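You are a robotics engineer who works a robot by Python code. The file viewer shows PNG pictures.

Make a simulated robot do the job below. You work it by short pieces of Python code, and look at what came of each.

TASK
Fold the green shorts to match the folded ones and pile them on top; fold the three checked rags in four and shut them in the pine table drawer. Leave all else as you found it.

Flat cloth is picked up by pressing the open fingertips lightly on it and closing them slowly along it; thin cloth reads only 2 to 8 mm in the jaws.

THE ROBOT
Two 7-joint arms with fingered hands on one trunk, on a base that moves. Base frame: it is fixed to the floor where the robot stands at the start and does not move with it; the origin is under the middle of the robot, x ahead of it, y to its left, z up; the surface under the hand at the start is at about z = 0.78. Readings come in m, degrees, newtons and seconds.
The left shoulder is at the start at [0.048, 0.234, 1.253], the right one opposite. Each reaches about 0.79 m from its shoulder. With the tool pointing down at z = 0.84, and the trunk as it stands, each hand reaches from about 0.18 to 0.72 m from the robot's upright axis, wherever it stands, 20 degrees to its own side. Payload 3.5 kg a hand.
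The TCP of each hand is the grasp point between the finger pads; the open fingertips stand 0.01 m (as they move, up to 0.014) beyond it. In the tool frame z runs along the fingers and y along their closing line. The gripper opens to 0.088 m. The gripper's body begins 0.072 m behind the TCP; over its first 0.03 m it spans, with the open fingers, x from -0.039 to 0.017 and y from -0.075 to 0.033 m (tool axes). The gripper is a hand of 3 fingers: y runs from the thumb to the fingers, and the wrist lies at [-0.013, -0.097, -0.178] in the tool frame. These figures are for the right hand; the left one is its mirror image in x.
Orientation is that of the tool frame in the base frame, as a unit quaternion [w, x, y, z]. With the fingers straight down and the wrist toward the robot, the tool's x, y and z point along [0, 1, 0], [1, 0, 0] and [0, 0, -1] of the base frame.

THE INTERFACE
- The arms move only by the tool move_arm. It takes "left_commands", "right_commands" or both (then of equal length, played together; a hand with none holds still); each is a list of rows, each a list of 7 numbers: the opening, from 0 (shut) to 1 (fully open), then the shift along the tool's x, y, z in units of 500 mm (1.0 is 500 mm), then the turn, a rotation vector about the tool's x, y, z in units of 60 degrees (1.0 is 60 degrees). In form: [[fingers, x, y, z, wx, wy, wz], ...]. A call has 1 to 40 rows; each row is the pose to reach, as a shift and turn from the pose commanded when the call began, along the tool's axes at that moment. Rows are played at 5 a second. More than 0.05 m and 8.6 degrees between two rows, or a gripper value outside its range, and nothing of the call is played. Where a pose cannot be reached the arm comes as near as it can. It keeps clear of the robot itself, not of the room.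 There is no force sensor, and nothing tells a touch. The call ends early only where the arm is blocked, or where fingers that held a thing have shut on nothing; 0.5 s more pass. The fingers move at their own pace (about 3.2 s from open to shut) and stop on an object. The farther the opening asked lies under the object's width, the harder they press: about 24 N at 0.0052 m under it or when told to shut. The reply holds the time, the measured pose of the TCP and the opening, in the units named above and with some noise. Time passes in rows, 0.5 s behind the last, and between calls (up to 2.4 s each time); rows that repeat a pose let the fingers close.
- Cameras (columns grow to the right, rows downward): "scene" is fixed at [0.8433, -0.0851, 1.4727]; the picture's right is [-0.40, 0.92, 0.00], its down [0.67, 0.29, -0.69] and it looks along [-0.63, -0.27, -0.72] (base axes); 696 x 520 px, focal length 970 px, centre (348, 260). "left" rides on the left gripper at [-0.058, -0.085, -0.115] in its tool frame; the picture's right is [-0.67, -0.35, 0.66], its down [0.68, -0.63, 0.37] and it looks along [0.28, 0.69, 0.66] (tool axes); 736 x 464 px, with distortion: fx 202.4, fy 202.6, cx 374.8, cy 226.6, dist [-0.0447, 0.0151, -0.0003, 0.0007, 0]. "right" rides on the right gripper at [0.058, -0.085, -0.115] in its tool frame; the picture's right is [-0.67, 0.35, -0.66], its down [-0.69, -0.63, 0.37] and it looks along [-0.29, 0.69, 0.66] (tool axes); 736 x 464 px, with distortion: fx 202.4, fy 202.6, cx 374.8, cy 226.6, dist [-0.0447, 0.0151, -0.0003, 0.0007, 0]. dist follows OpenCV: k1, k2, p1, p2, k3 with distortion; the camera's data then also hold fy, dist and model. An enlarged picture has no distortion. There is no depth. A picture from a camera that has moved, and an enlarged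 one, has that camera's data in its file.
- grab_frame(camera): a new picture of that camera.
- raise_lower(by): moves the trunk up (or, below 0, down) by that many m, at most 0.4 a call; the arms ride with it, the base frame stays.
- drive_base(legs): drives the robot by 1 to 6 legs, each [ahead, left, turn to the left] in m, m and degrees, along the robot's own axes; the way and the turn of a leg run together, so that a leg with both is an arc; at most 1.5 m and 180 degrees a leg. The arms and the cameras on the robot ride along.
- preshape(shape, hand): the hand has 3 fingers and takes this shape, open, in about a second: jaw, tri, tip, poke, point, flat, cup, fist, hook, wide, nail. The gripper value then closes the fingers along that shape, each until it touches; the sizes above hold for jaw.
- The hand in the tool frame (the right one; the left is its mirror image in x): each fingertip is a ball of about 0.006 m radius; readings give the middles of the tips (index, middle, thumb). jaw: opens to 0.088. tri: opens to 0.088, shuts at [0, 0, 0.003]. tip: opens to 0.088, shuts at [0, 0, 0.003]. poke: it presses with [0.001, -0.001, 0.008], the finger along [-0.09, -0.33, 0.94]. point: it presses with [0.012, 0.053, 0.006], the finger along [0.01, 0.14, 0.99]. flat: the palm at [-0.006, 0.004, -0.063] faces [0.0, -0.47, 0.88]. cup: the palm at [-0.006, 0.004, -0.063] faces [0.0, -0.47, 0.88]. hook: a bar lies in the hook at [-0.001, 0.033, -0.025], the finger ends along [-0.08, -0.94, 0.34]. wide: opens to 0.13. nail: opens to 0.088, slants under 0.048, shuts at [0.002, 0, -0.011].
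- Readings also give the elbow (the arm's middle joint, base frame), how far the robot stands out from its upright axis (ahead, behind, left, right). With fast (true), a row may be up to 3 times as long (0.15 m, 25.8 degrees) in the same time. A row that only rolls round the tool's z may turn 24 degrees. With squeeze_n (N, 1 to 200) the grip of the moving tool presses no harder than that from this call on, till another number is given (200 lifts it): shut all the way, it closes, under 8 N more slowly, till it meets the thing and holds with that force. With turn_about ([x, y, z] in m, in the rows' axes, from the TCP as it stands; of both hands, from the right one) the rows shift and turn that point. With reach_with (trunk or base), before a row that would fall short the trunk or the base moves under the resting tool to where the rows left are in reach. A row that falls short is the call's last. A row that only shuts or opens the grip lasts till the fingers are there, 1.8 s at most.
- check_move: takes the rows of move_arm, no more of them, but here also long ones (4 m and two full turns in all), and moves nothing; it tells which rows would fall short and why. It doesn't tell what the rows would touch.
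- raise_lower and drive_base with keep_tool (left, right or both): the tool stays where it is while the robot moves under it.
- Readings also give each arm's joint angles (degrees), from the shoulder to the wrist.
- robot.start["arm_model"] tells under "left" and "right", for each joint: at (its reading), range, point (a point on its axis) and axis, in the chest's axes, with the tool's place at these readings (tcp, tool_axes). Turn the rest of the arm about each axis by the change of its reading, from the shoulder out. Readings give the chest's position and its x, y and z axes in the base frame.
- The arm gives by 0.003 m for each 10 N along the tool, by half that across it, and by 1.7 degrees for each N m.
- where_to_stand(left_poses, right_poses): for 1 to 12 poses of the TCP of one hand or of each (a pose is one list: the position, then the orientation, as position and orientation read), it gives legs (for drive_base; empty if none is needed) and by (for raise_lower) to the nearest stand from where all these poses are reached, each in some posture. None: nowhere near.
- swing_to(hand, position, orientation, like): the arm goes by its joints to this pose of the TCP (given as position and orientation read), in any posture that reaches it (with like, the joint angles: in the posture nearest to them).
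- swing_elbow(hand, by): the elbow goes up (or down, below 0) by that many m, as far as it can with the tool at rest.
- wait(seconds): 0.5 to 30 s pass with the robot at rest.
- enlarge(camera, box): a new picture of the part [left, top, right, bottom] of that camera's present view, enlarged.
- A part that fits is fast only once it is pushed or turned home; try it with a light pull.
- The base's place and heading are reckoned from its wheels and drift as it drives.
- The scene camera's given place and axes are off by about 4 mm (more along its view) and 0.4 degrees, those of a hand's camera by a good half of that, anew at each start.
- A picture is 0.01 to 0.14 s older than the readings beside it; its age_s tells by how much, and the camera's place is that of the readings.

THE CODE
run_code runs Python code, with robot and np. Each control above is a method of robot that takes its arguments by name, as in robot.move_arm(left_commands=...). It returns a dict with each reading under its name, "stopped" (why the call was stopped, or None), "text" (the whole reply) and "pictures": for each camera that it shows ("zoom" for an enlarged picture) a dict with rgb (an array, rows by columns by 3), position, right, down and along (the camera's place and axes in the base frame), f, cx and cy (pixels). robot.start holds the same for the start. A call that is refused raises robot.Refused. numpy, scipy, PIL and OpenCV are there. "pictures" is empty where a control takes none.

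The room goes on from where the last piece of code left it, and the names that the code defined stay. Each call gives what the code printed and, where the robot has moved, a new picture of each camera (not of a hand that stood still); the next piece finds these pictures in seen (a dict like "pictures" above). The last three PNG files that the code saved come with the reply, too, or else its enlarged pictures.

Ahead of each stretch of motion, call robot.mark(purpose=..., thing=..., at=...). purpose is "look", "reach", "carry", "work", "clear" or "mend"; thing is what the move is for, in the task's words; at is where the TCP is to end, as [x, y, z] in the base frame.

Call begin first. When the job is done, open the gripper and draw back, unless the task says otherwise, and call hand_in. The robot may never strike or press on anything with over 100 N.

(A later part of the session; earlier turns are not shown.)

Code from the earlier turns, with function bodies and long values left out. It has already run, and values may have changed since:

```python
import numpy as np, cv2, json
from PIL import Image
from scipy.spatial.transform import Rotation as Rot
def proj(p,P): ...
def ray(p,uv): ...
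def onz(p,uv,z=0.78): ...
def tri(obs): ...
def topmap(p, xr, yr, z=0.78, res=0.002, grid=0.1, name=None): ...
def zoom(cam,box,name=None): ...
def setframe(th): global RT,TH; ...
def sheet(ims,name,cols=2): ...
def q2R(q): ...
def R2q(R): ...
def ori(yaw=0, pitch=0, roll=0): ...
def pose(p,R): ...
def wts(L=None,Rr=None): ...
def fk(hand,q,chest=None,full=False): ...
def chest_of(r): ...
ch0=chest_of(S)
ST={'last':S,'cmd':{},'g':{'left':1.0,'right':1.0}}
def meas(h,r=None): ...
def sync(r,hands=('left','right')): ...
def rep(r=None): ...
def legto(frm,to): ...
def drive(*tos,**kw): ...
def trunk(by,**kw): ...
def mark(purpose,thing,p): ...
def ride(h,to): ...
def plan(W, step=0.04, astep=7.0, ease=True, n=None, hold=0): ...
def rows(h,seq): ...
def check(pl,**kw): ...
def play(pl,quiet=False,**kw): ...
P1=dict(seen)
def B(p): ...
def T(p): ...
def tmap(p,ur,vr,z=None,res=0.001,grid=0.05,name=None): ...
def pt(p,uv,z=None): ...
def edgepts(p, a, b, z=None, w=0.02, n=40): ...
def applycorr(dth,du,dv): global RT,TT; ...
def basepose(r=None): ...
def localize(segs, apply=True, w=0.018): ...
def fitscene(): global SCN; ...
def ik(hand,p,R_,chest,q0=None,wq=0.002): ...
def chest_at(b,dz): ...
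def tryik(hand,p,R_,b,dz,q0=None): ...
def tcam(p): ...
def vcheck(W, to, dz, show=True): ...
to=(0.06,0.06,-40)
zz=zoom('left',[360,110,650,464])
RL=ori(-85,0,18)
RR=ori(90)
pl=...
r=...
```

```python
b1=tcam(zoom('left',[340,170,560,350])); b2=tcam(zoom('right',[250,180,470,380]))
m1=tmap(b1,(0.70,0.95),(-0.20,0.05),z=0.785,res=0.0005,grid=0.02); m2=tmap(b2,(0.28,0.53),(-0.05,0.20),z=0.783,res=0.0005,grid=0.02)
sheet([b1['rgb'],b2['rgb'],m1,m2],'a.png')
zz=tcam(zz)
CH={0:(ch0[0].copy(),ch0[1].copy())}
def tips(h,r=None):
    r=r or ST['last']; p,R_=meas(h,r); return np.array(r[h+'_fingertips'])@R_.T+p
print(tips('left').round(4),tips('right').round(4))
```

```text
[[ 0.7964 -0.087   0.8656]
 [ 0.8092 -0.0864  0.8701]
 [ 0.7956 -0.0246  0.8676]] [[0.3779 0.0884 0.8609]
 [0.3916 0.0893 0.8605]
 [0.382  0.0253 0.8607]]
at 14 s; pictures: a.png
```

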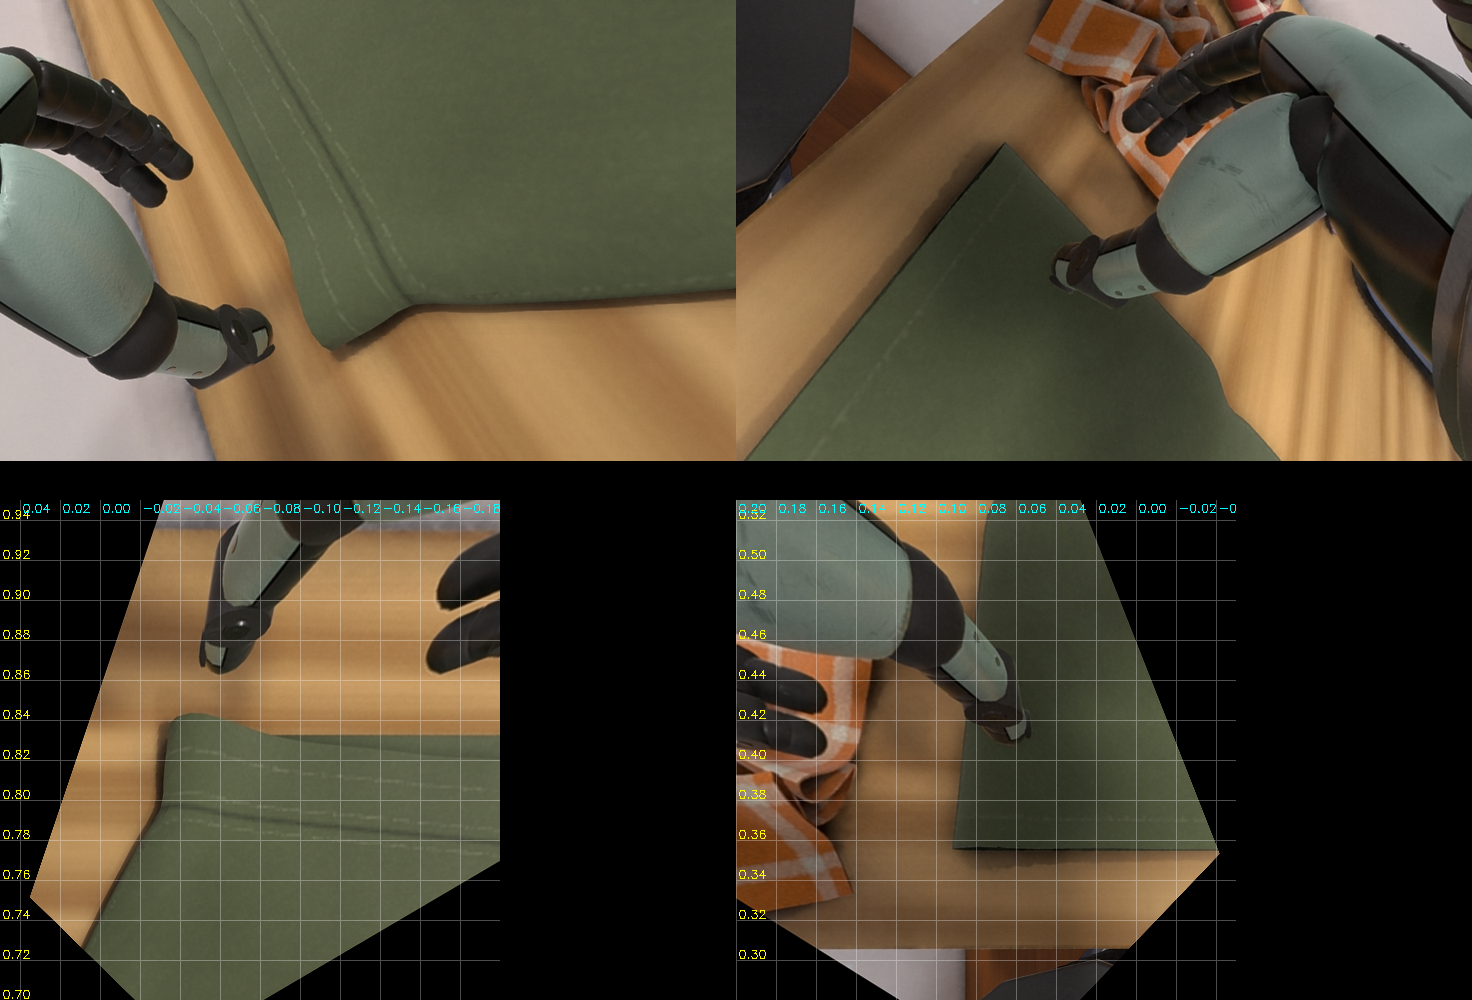

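```python
RL=ori(-88,0,8)
pl=plan({'left':[((0.803,-0.057,0.81),RL),((0.805,-0.057,0.789),RL)],'right':[((0.383,0.064,0.81),RR),((0.383,0.064,0.789),RR)]},step=[0.025,0.01])
mark('reach','green shorts',(0.805,-0.057,0.789))
r=play(pl); print(tips('left').round(4),tips('right').round(4)); print(r['left_fingertips'],r['right_fingertips'])
def hz(name='a.png',extra=()):
    a=zoom('left',[310,190,470,340]); b=zoom('right',[290,190,450,340]); sheet([a['rgb'],b['rgb']]+list(extra),name); return tcam(a),tcam(b)
hz(extra=[zoom('scene',[480,340,680,500])['rgb']]);
```

```text
t 15.3 stopped None base [  0.065   0.06  -39.941] trunk [-0.111, 0.344] out [0.69, 0.25, 0.55, 0.31]
  left [ 0.8056 -0.0584  0.7904] err mm [ 0.6 -1.4  1.4] deg 0.7 w 0.0485 elbow [0.588 0.244 0.933] q [54.5, 66.2, -21.4, 75.9, 108.8, -77.0, -20.6]
  right [0.3829 0.0638 0.7908] err mm [-0.1 -0.2  1.8] deg 0.5 w 0.0509 elbow [ 0.285 -0.296  0.947] q [95.8, 3.9, -72.5, 99.9, 106.0, -72.2, 1.5]
   ["left joints allow a turn about the tool's z of: [60.0, -140.0]", "right joints allow a turn about the tool's z of: [60.0, -40.0]"]
[[ 0.8022 -0.089   0.7876]
 [ 0.8156 -0.089   0.7899]
 [ 0.805  -0.0266  0.7882]] [[0.3784 0.0943 0.7881]
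 [0.3921 0.0951 0.7877]
 [0.384  0.0313 0.788 ]]
[[-0.0049, 0.0304, 0.0025], [0.0087, 0.0309, 0.0021], [0.0001, -0.0318, 0.0019]] [[0.0046, 0.0305, 0.0025], [-0.0091, 0.0314, 0.0029], [-0.0011, -0.0325, 0.0031]]
at 15 s; pictures: scene, right, left, a.png
```

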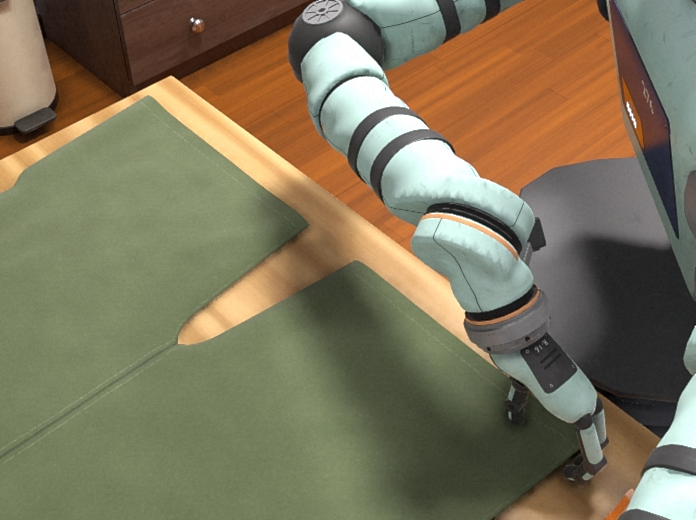

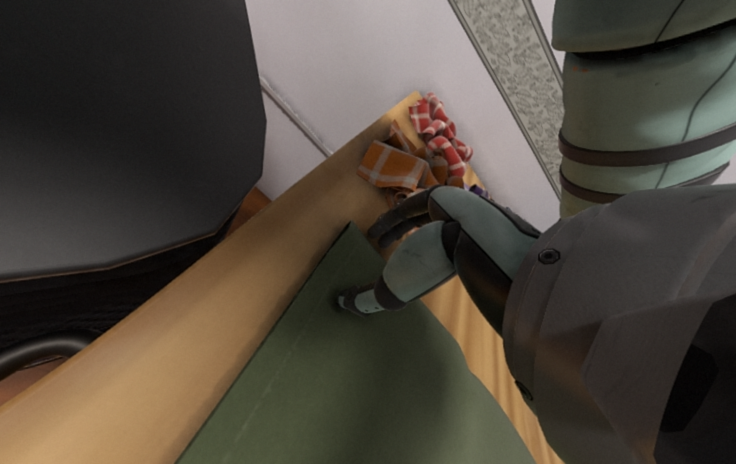

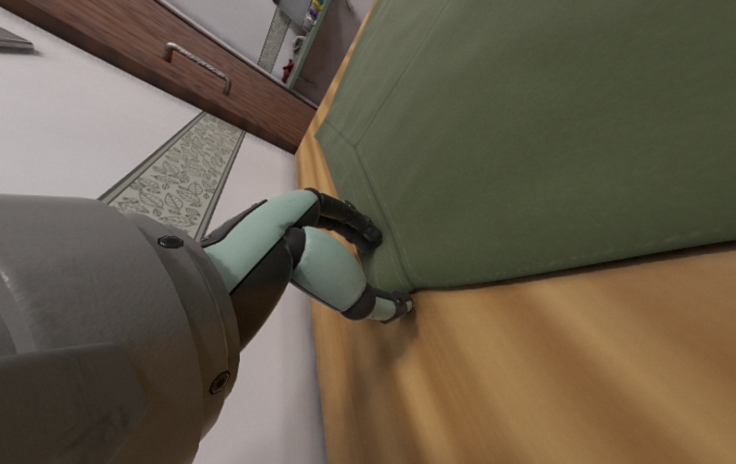

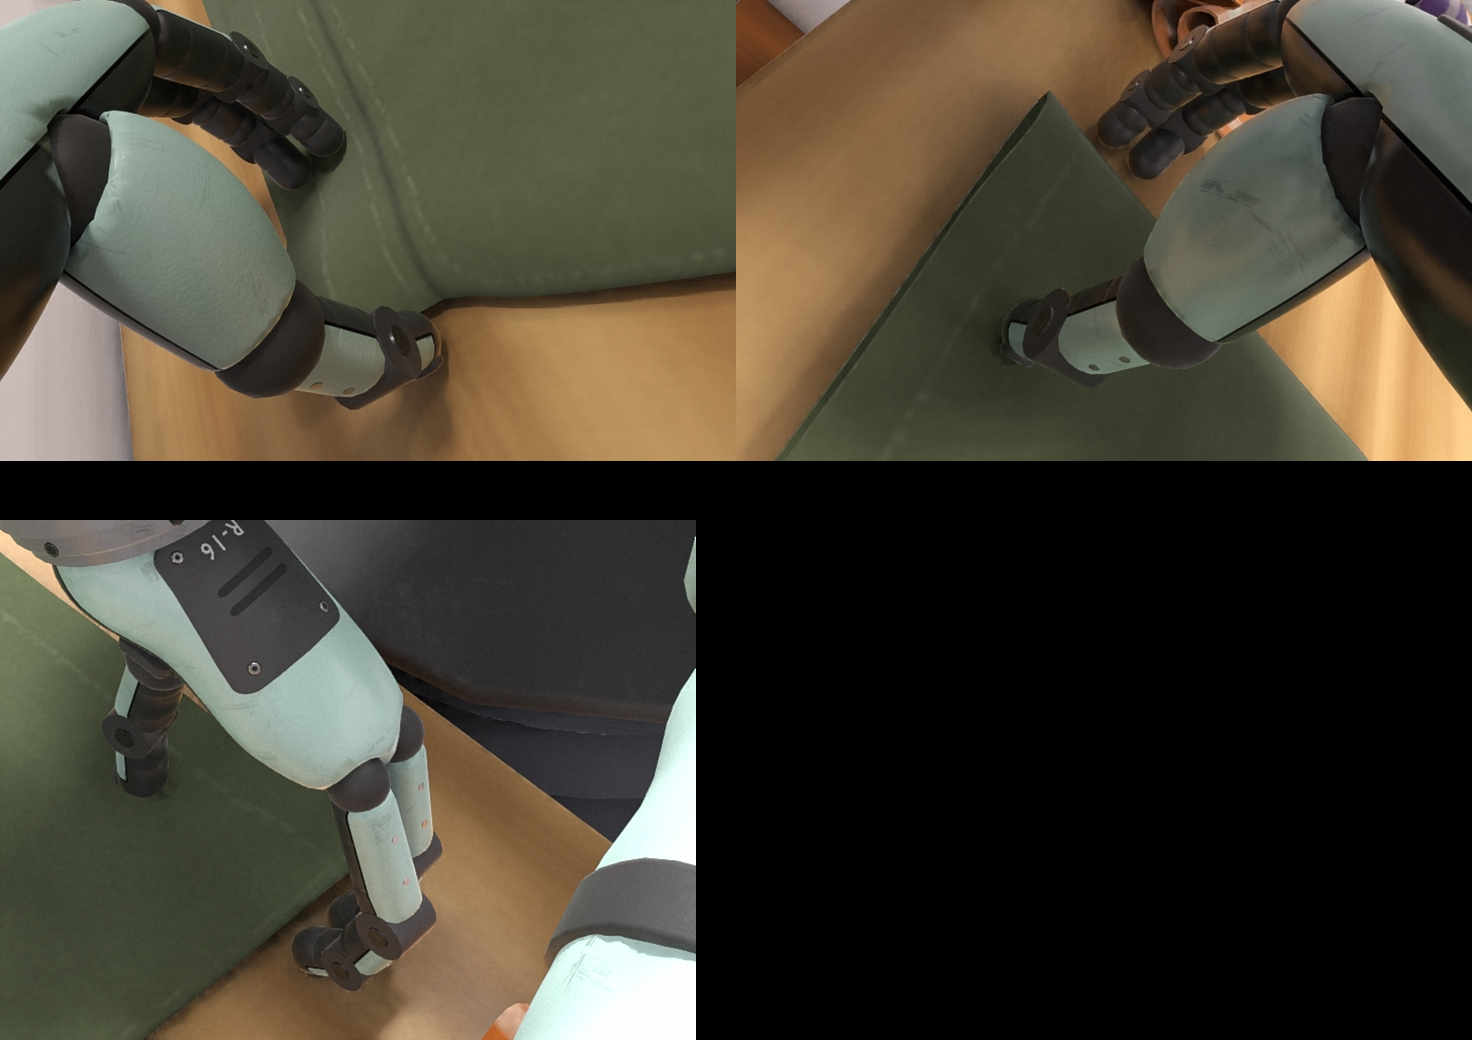

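```python
def closeplan(hands,n=10,to=0.0,hold=2,dz=0.0):
    return {h:[(ST['cmd'][h][0]+[0,0,dz*min(1,(i+1)/n)],ST['cmd'][h][1],ST['g'][h]+(to-ST['g'][h])*min(1,(i+1)/n)) for i in range(n+hold)] for h in hands}
mark('reach','green shorts',ST['cmd']['left'][0])
r=play(closeplan(('left','right'))); print(r['left_fingertips'],r['right_fingertips'])
hz(extra=[zoom('scene',[480,340,680,500])['rgb']]);
```

```text
t 20.5 stopped None base [  0.065   0.06  -39.941] trunk [-0.111, 0.344] out [0.68, 0.25, 0.55, 0.31]
  left [ 0.8055 -0.0587  0.7899] err mm [ 0.5 -1.7  0.9] deg 0.4 w 0.0103 elbow [0.588 0.244 0.933] q [54.7, 66.2, -21.5, 76.0, 108.7, -77.3, -20.4]
  right [0.3843 0.0642 0.7907] err mm [1.3 0.2 1.7] deg 0.3 w 0.0077 elbow [ 0.286 -0.297  0.945] q [95.4, 3.9, -72.3, 99.8, 106.0, -71.9, 0.9]
   ["left joints allow a turn about the tool's z of: [60.0, -140.0]", "right joints allow a turn about the tool's z of: [60.0, -40.0]"]
[[-0.0017, 0.011, 0.002], [0.009, 0.0092, 0.0025], [-0.0017, -0.0035, 0.0005]] [[0.004, 0.0077, 0.0024], [-0.0091, 0.0087, 0.0025], [0.0003, -0.004, 0.0002]]
at 20 s; pictures: scene, right, left, a.png
```

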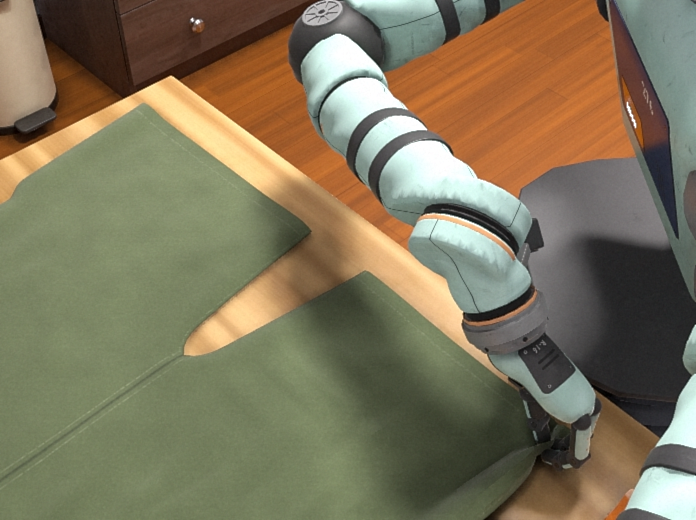

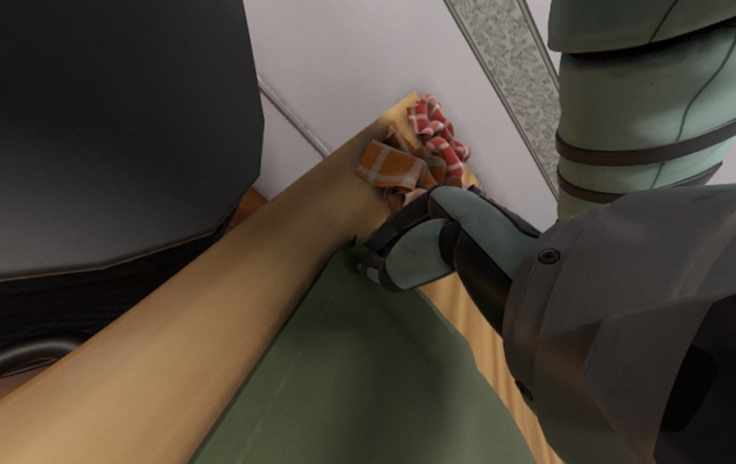

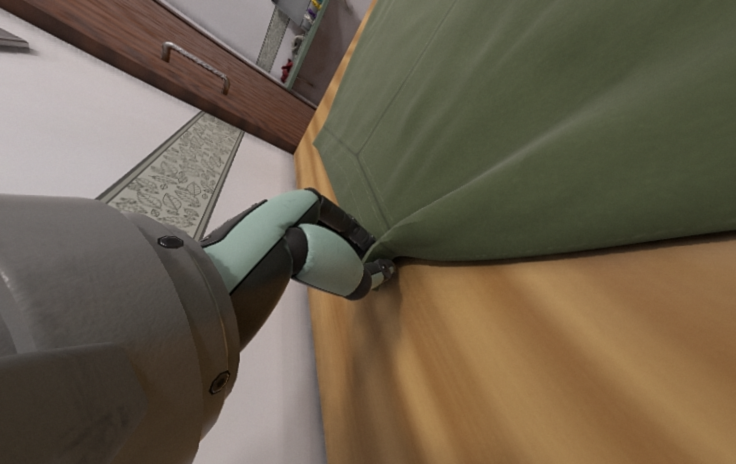

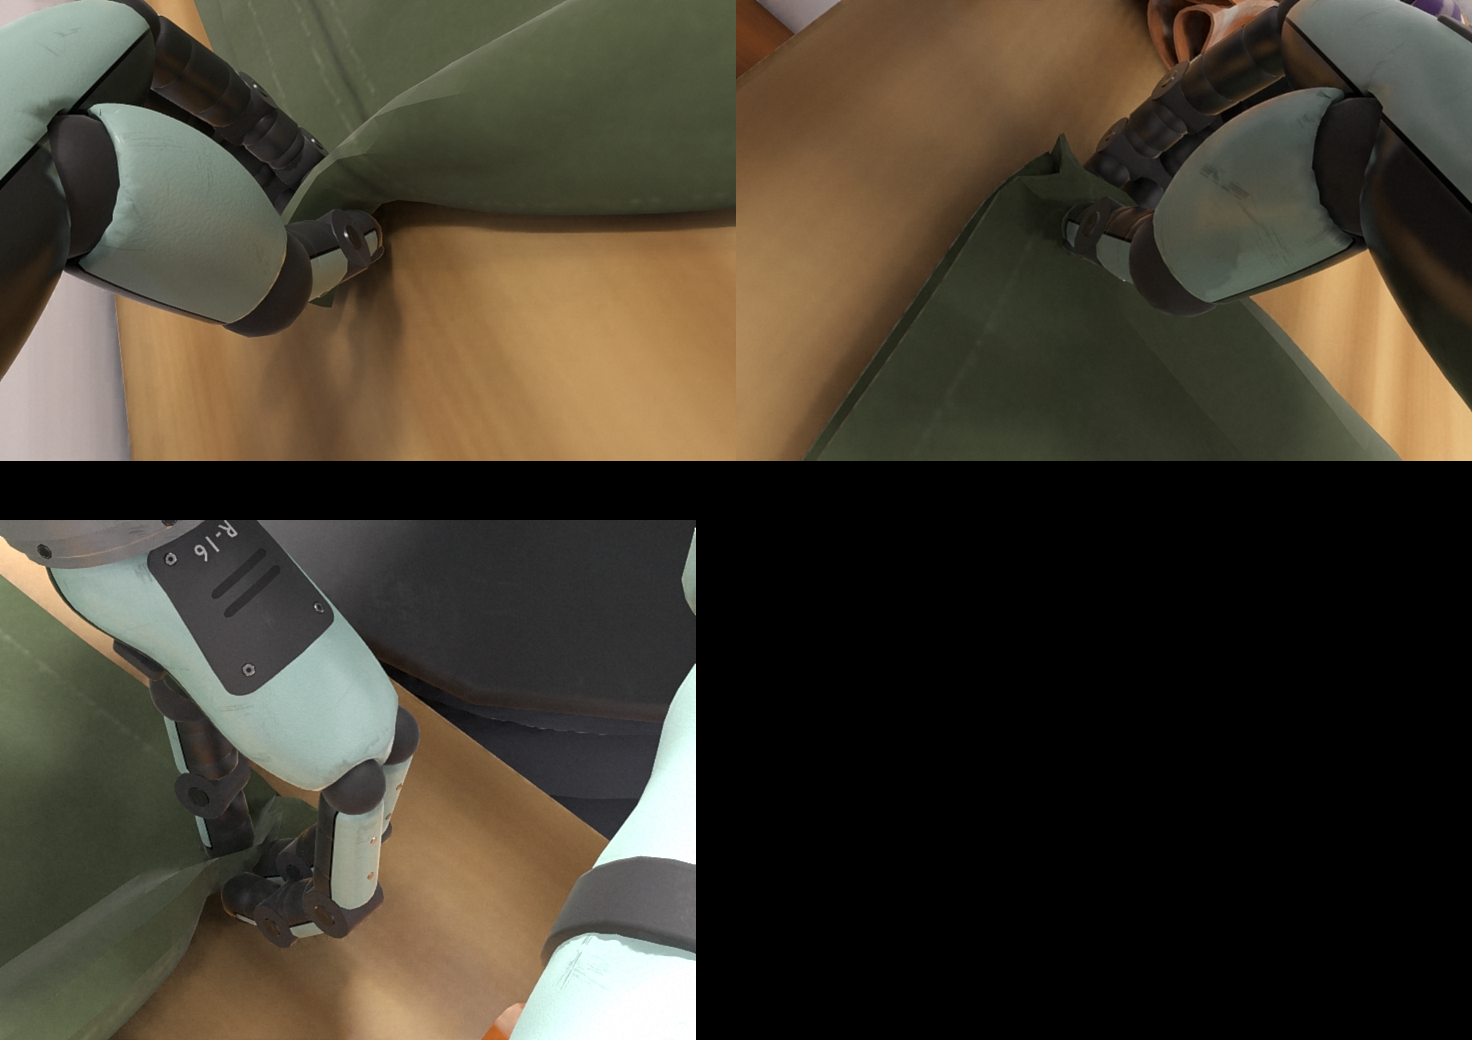

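```python
print('crotch',pt(seen['scene'],(185,354),0.783),'hemR',pt(seen['scene'],(143,102),0.783),'was',pt(P1['scene'],(179,344),0.783),pt(P1['scene'],(149,96),0.783))
pl=plan({'left':[((0.805,-0.075,0.825),ori(-88,-3,11)),((0.803,-0.135,0.885),ori(-88,-10,15))],
         'right':[((0.385,0.035,0.855),ori(90,4)),((0.392,-0.125,0.985),ori(90,15))]},step=0.025)
if check(pl):
    mark('work','green shorts',(0.803,-0.135,0.885)); r=play(pl)
```

```text
crotch [ 0.54896518 -0.22109427  0.783     ] hemR [ 0.36587047 -0.54673876  0.783     ] was [ 0.5461056  -0.23392411  0.783     ] [ 0.35433904 -0.5512118   0.783     ]
13 rows: every row is in reach
t 23.5 stopped None base [  0.065   0.06  -39.941] trunk [-0.111, 0.344] out [0.73, 0.25, 0.5, 0.35]
  left [ 0.8044 -0.1362  0.8825] err mm [ 1.4 -1.2 -2.5] deg 0.1 w 0.0067 elbow [0.61  0.158 0.989] q [79.7, 60.1, -34.1, 70.8, 102.6, -94.7, -3.8]
  right [ 0.3928 -0.1258  0.9835] err mm [ 0.8 -0.8 -1.5] deg 0.2 w 0.0024 elbow [ 0.204 -0.432  1.009] q [96.9, 35.1, -45.7, 103.4, 150.1, -89.5, -13.2]
   ["left joints allow a turn about the tool's z of: [40.0, -130.0]", "right joints allow a turn about the tool's z of: [110.0, -20.0]"]
at 24 s; pictures: scene, right, left
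```

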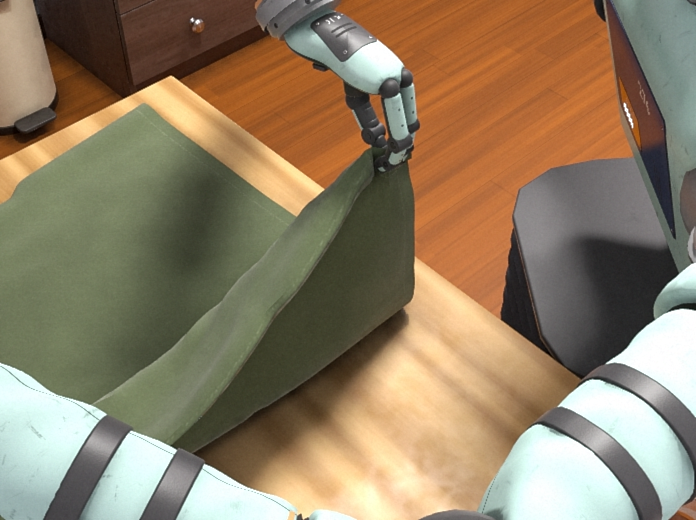

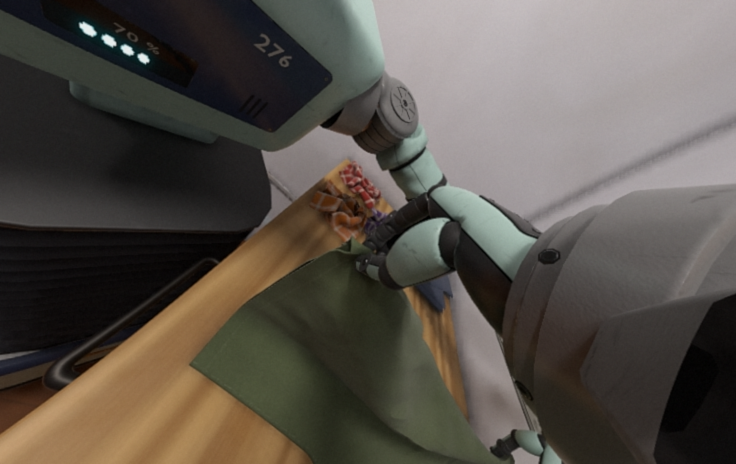

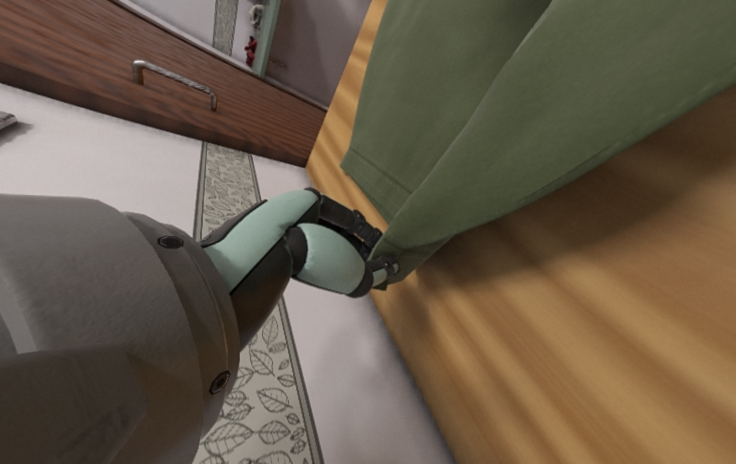

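```python
b=basepose(); to=(0.055,b[1]-0.165,-40)
mark('work','green shorts',ride('left',to))
r=drive(to)
```

```text
t 25.7 stopped None base [  0.052  -0.106 -39.941] trunk [-0.112, 0.343] out [0.73, 0.26, 0.5, 0.35]
  left [ 0.7917 -0.305   0.8825] err mm [0. 0. 0.] deg 0.0 w 0.0067 elbow [ 0.599 -0.011  0.989] q [79.7, 60.2, -34.1, 70.9, 102.6, -94.7, -3.8]
  right [ 0.3806 -0.2931  0.9837] err mm [0. 0. 0.] deg 0.0 w 0.0024 elbow [ 0.19  -0.599  1.01 ] q [97.0, 35.1, -45.7, 103.4, 150.1, -89.6, -13.1]
at 26 s; pictures: scene, right, left
```

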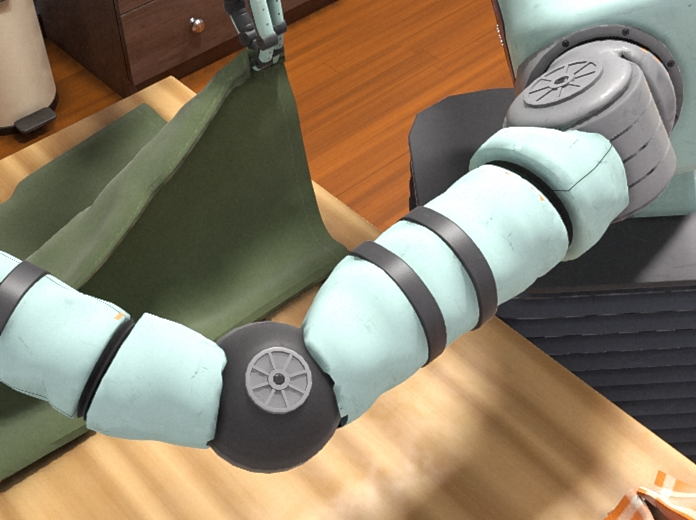

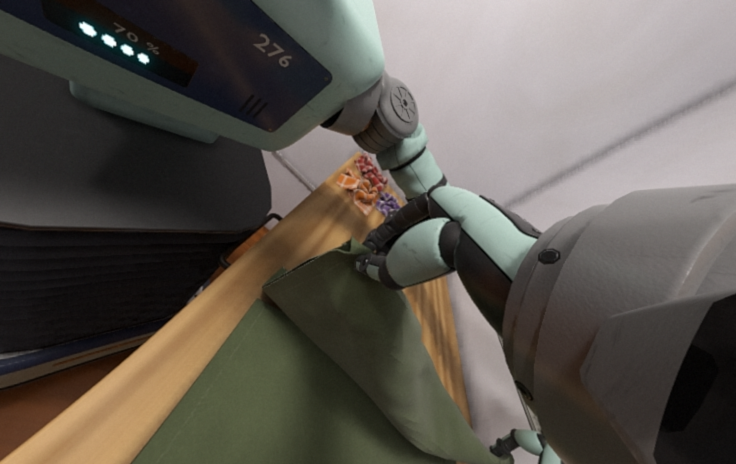

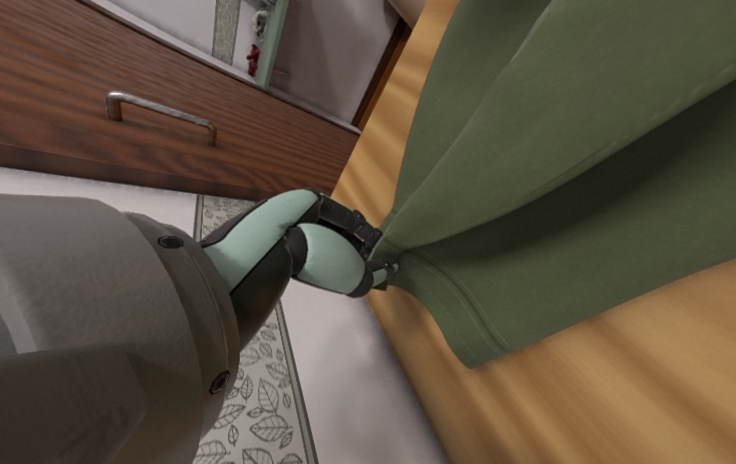

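```python
zr_=zoom('right',[0,140,400,464]); zl_=zoom('left',[300,0,560,260])
localize([(zr_,'front',-0.35,-0.1),(zr_,'front',0.0,0.45)],apply=False)
print('hemR',pt(seen['scene'],(143,102),0.783))
s=tcam(seen['scene']); print('tips in scene',proj(s,tips('right')).round(0))
Image.fromarray(zoom('scene',[120,0,320,150])['rgb']).save('a.png')
pl=plan({'left':[((0.808,-0.345,0.85),ori(-88,-25,18)),((0.813,-0.360,0.806),ori(-88,-35,18))],
         'right':[((0.386,-0.43,0.915),ori(90,27)),((0.391,-0.497,0.806),ori(90,35))]},step=0.025)
if check(pl):
    mark('work','green shorts',(0.813,-0.36,0.806)); r=play(pl)
```

```text
front 26 med mm -0.0, mad 0.2
front 40 med mm 0.2, mad 0.4
corr deg -0.35 du 0.0061 dv 0.0000
hemR [ 0.36587047 -0.54673876  0.783     ]
tips in scene [[273.  59.]
 [259.  64.]
 [262.  56.]]
13 rows: left hand would fall short: row 11, 12, 13 (row 11: the arm is stretched; short by 0.005 m and 1.0 degrees; the last pose is in reach with the trunk moved by -0.05 m; with reach_with the robot looks for a place from which the rows are in reach)
right hand would fall short: row 9, 10, 11, 12, 13 (row 9: joint 5 at its end (1 is at the shoulder); short by 0.021 m and 1.0 degrees; another posture of the arm reaches the last pose; with reach_with the robot looks for a place from which the rows are in reach)
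at 26 s; pictures: scene, a.png
```

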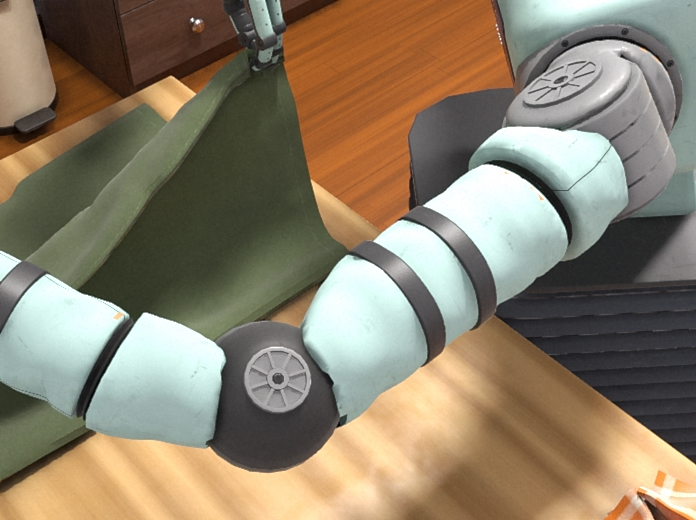

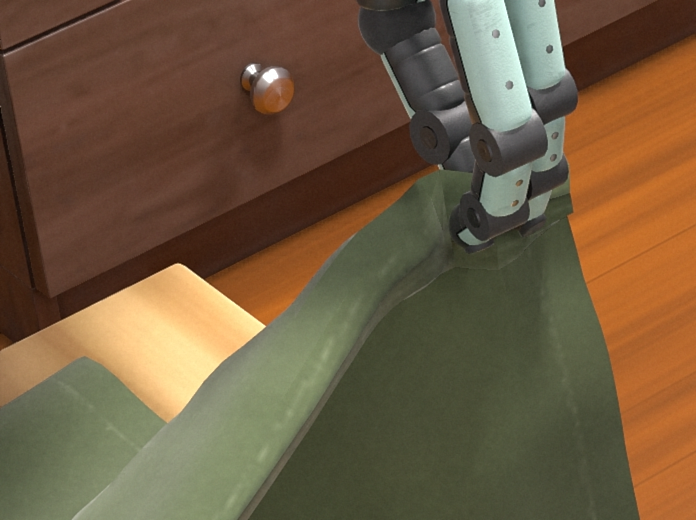

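```python
def ok(pl):
    n=len(next(iter(pl.values()))); idx=np.unique(np.linspace(0,n-1,min(n,40)).round().astype(int))
    r=robot.check_move(**{h+'_commands':rows(h,[s[i] for i in idx]) for h,s in pl.items()})
    return 'OK' if 'would fall short' not in r['text'] else [l[:150] for l in r['text'].split('\n') if 'would fall short' in l]
for y,p,ro in ((90,35,-20),(75,35,-15),(75,35,0),(60,35,-20),(90,25,-15),(80,30,-30),(90,35,15)):
    print(y,p,ro,ori(y,p,ro)[:,2].round(2),ok(plan({'right':[((0.386,-0.43,0.915),ori((90+y)/2,(15+p)/2,ro/2)),((0.391,-0.497,0.806),ori(y,p,ro))]},step=0.025)))
for y,p,ro in ((-88,-30,25),(-88,-35,30),(-100,-35,25)):
    print(y,p,ro,ori(y,p,ro)[:,2].round(2),ok(plan({'left':[((0.808,-0.345,0.85),ori(-88,-23,22)),((0.813,-0.360,0.806),ori(y,p,ro))]},step=0.025)))
```

```text
90 35 -20 [ 0.34  0.54 -0.77] OK
75 35 -15 [ 0.39  0.47 -0.79] OK
75 35 0 [ 0.15  0.55 -0.82] OK
60 35 -20 [ 0.57  0.3  -0.77] OK
90 25 -15 [ 0.26  0.41 -0.88] OK
80 30 -30 [ 0.57  0.34 -0.75] OK
90 35 15 [-0.26  0.55 -0.79] ['right hand would fall short: row 6, 7, 8, 9, 10, 11, 12, 13 (row 6: joint 5 at its end (1 is at the shoulder); short by 0.01 m and 1.0 degrees; anothe']
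-88 -30 25 [ 0.41  0.47 -0.78] OK
-88 -35 30 [ 0.48  0.51 -0.71] OK
-100 -35 25 [ 0.51  0.44 -0.74] OK
at 26 s; pictures: scene
```

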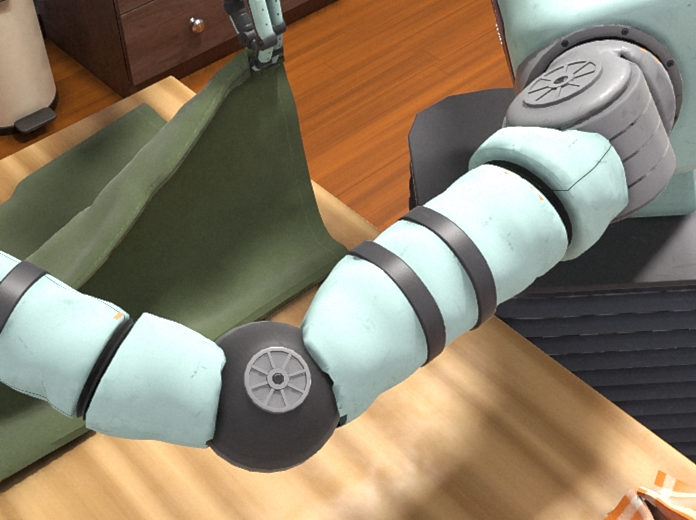

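```python
pl=plan({'left':[((0.808,-0.345,0.85),ori(-88,-23,22)),((0.813,-0.360,0.806),ori(-88,-32,26))],
         'right':[((0.386,-0.43,0.915),ori(85,27,-6)),((0.391,-0.497,0.806),ori(80,35,-8))]},step=0.025)
if check(pl):
    mark('work','green shorts',(0.813,-0.36,0.806)); r=play(pl)
```

```text
13 rows: every row is in reach
t 29.3 stopped None base [  0.052  -0.106 -39.941] trunk [-0.112, 0.343] out [0.78, 0.26, 0.38, 0.46]
  left [ 0.8129 -0.3619  0.8062] err mm [-0.1 -1.9  0.2] deg 0.3 w 0.0062 elbow [ 0.569 -0.138  0.985] q [91.3, 38.0, -48.1, 40.7, 82.2, -93.7, -15.6]
  right [ 0.3912 -0.4978  0.8056] err mm [ 0.2 -0.8 -0.4] deg 0.5 w 0.0024 elbow [ 0.065 -0.616  0.864] q [60.1, 42.3, -30.7, 81.7, 156.8, -100.7, -53.1]
   ["left joints allow a turn about the tool's z of: [10.0, -110.0]", "right joints allow a turn about the tool's z of: [80.0, -20.0]"]
at 29 s; pictures: scene, right, left
```

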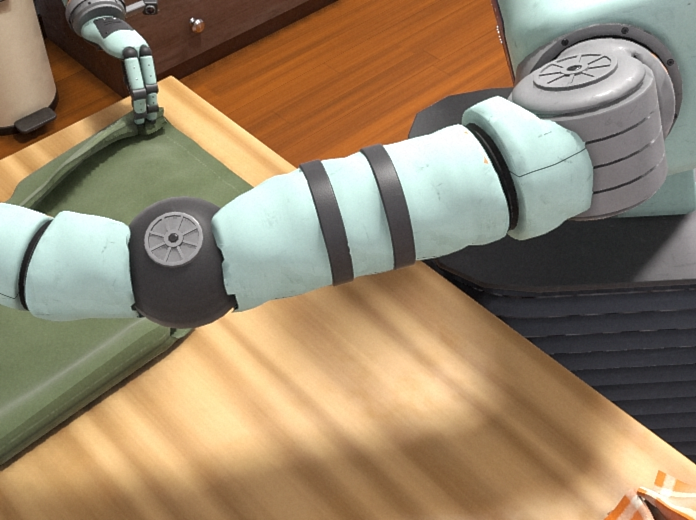

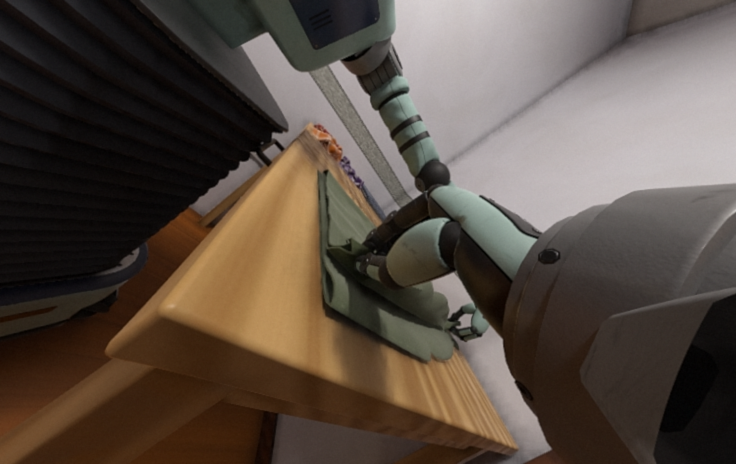

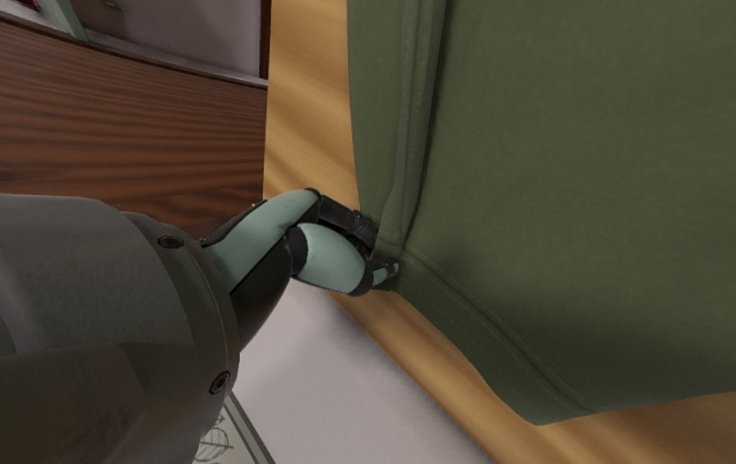

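```python
c1=tcam(zoom('left',[240,0,736,464])); c2=tcam(zoom('right',[290,150,500,380])); c3=zoom('scene',[0,60,260,250])
m=tmap(c1,(0.5,0.95),(-0.6,-0.15),z=0.79,res=0.001)
sheet([c1['rgb'],c2['rgb'],c3['rgb'],m],'a.png')
```

```text
at 29 s; pictures: a.png
```

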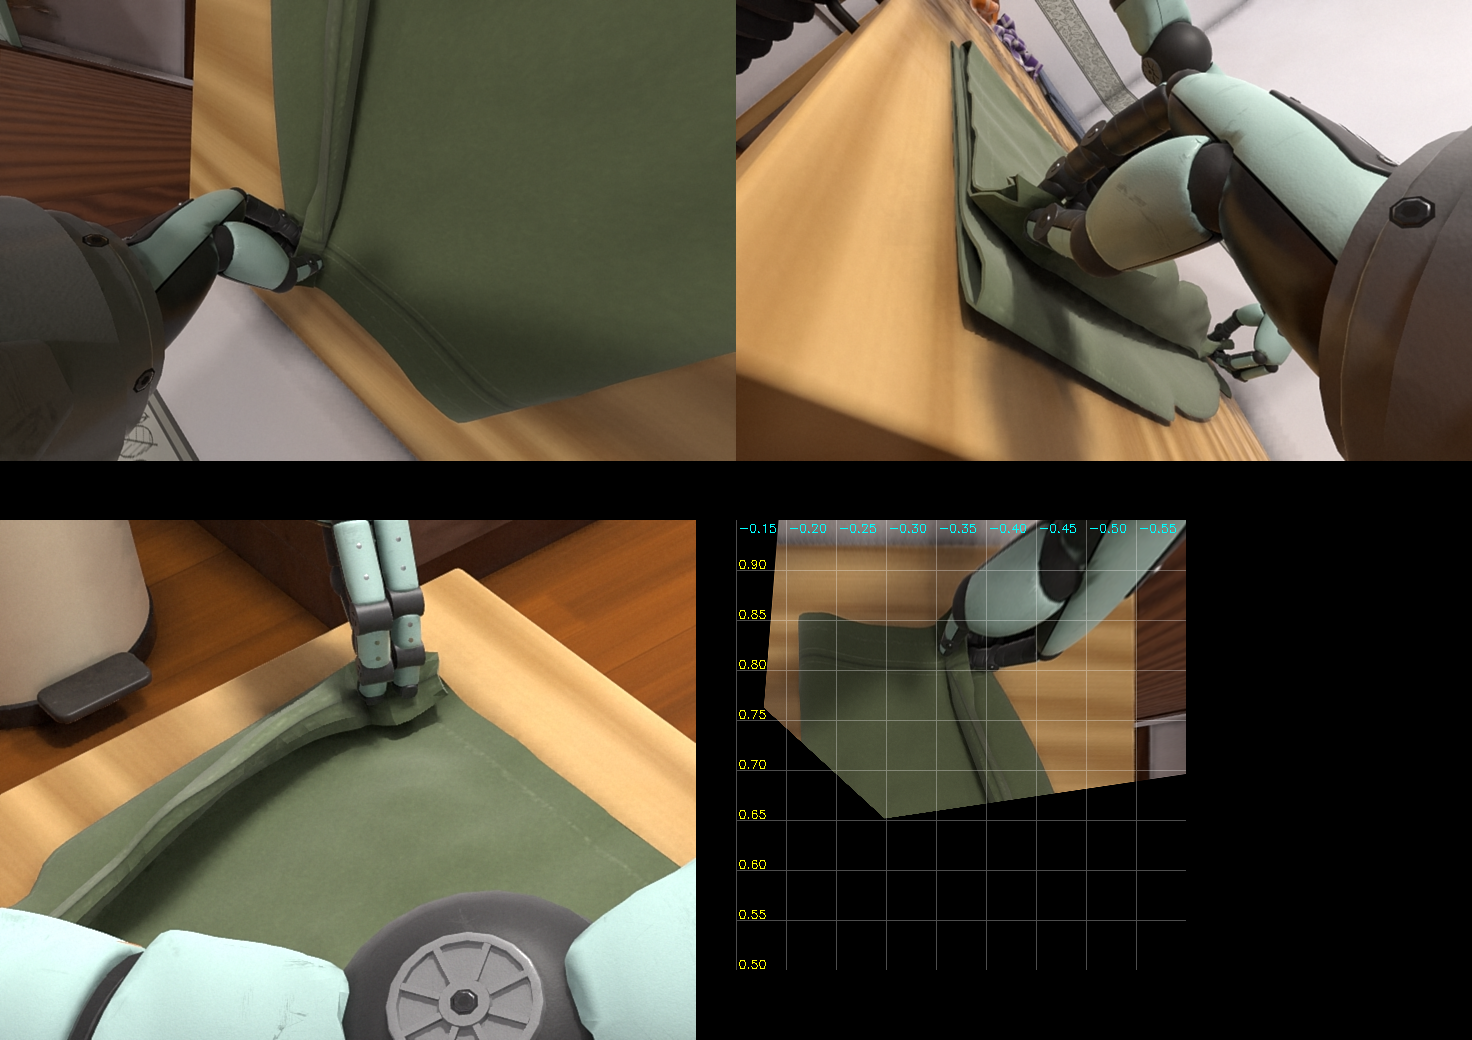

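```python
pl=plan({'left':[((0.813,-0.372,0.811),None,0.4),((0.80,-0.405,0.85),ori(-88,-25,24),0.57),((0.72,-0.33,0.93),ori(-88,-8,12),0.57),((0.62,-0.20,0.93),ori(-88,0,5),0.57)],
         'right':[((0.391,-0.510,0.813),None,0.4),((0.391,-0.55,0.85),ori(80,28,-8),0.57),((0.46,-0.56,0.92),ori(80,10,-8),0.57),((0.57,-0.53,0.93),ori(85,0,-8),0.57)]},step=[0.003,0.02,0.035,0.035])
if check(pl):
    mark('clear','green shorts',(0.62,-0.20,0.93)); r=play(pl)
```

```text
18 rows: right hand would fall short: row 16, 17, 18 (row 16: the arm is stretched; short by 0.004 m and 0.0 degrees; the last pose is in reach with the trunk moved by -0.1 m; with reach_with the robot looks for a place from which the rows are in reach)
at 29 s; pictures: scene
```

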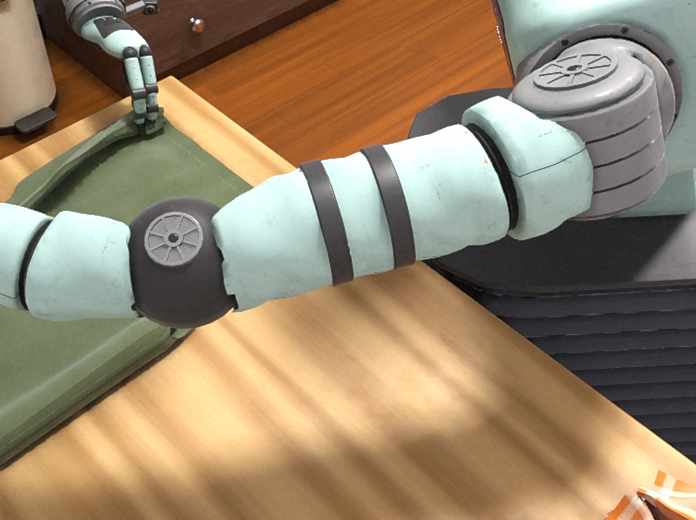

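```python
pl=plan({'left':[((0.813,-0.372,0.811),None,0.4),((0.80,-0.405,0.85),ori(-88,-25,24),0.57),((0.73,-0.38,0.92),ori(-90,-10,14),0.57),((0.62,-0.36,0.94),ori(-95,0,5),0.57)],
         'right':[((0.391,-0.510,0.813),None,0.4),((0.391,-0.55,0.85),ori(80,28,-8),0.57),((0.41,-0.58,0.91),ori(70,12,-6),0.57),((0.44,-0.60,0.94),ori(55,0,-5),0.57)]},step=[0.003,0.02,0.035,0.035])
if check(pl):
    mark('clear','green shorts',(0.62,-0.36,0.94)); r=play(pl)
```

```text
16 rows: every row is in reach
t 33.2 stopped None base [  0.052  -0.106 -39.941] trunk [-0.112, 0.343] out [0.67, 0.26, 0.51, 0.45]
  left [ 0.6188 -0.3606  0.9398] err mm [-1.2 -0.6 -0.2] deg 0.4 w 0.0482 elbow [ 0.599 -0.006  0.991] q [79.4, 61.0, -31.0, 99.8, 112.7, -96.5, 23.7]
  right [ 0.4404 -0.6008  0.9402] err mm [ 0.4 -0.8  0.2] deg 0.3 w 0.0485 elbow [ 0.112 -0.647  1.018] q [92.1, 52.1, -43.0, 75.4, 139.3, -103.8, -20.1]
   ["left joints allow a turn about the tool's z of: [70.0, -150.0]", "right joints allow a turn about the tool's z of: [190.0, -30.0]"]
at 33 s; pictures: scene, right, left
```

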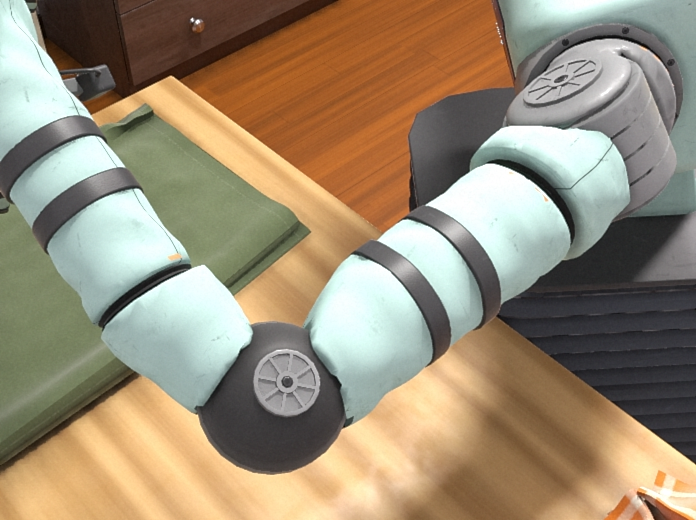

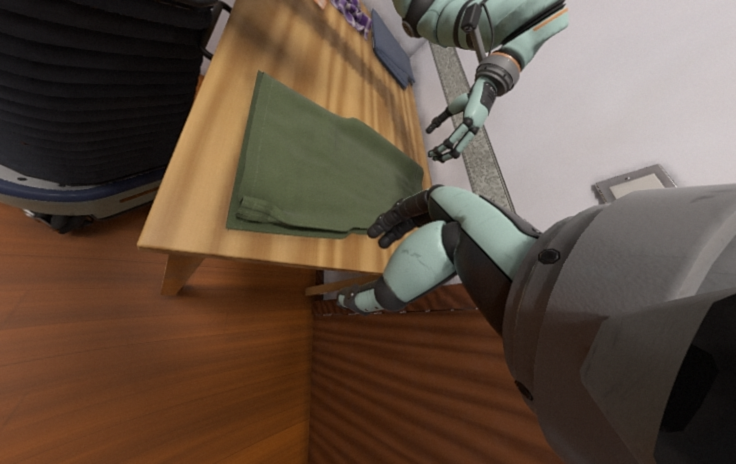

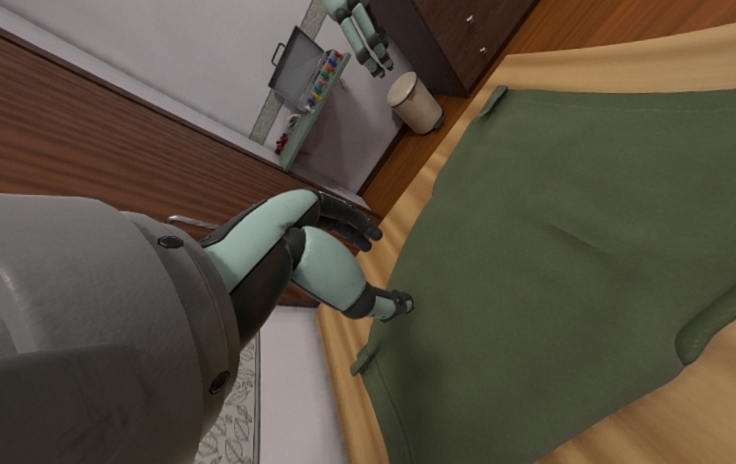

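```python
c1=tcam(zoom('left',[330,60,736,464])); c2=tcam(zoom('right',[130,40,440,290]))
m1=tmap(c1,(0.28,0.92),(-0.62,-0.12),z=0.789); m2=tmap(c2,(0.28,0.92),(-0.62,-0.12),z=0.789)
sheet([m1,m2],'a.png')
sheet([zoom('left',[450,70,540,140])['rgb'],zoom('left',[335,310,425,400])['rgb'],zoom('right',[210,160,390,260])['rgb'],zoom('right',[240,50,440,200])['rgb']],'b.png')
```

```text
at 33 s; pictures: a.png, b.png
```

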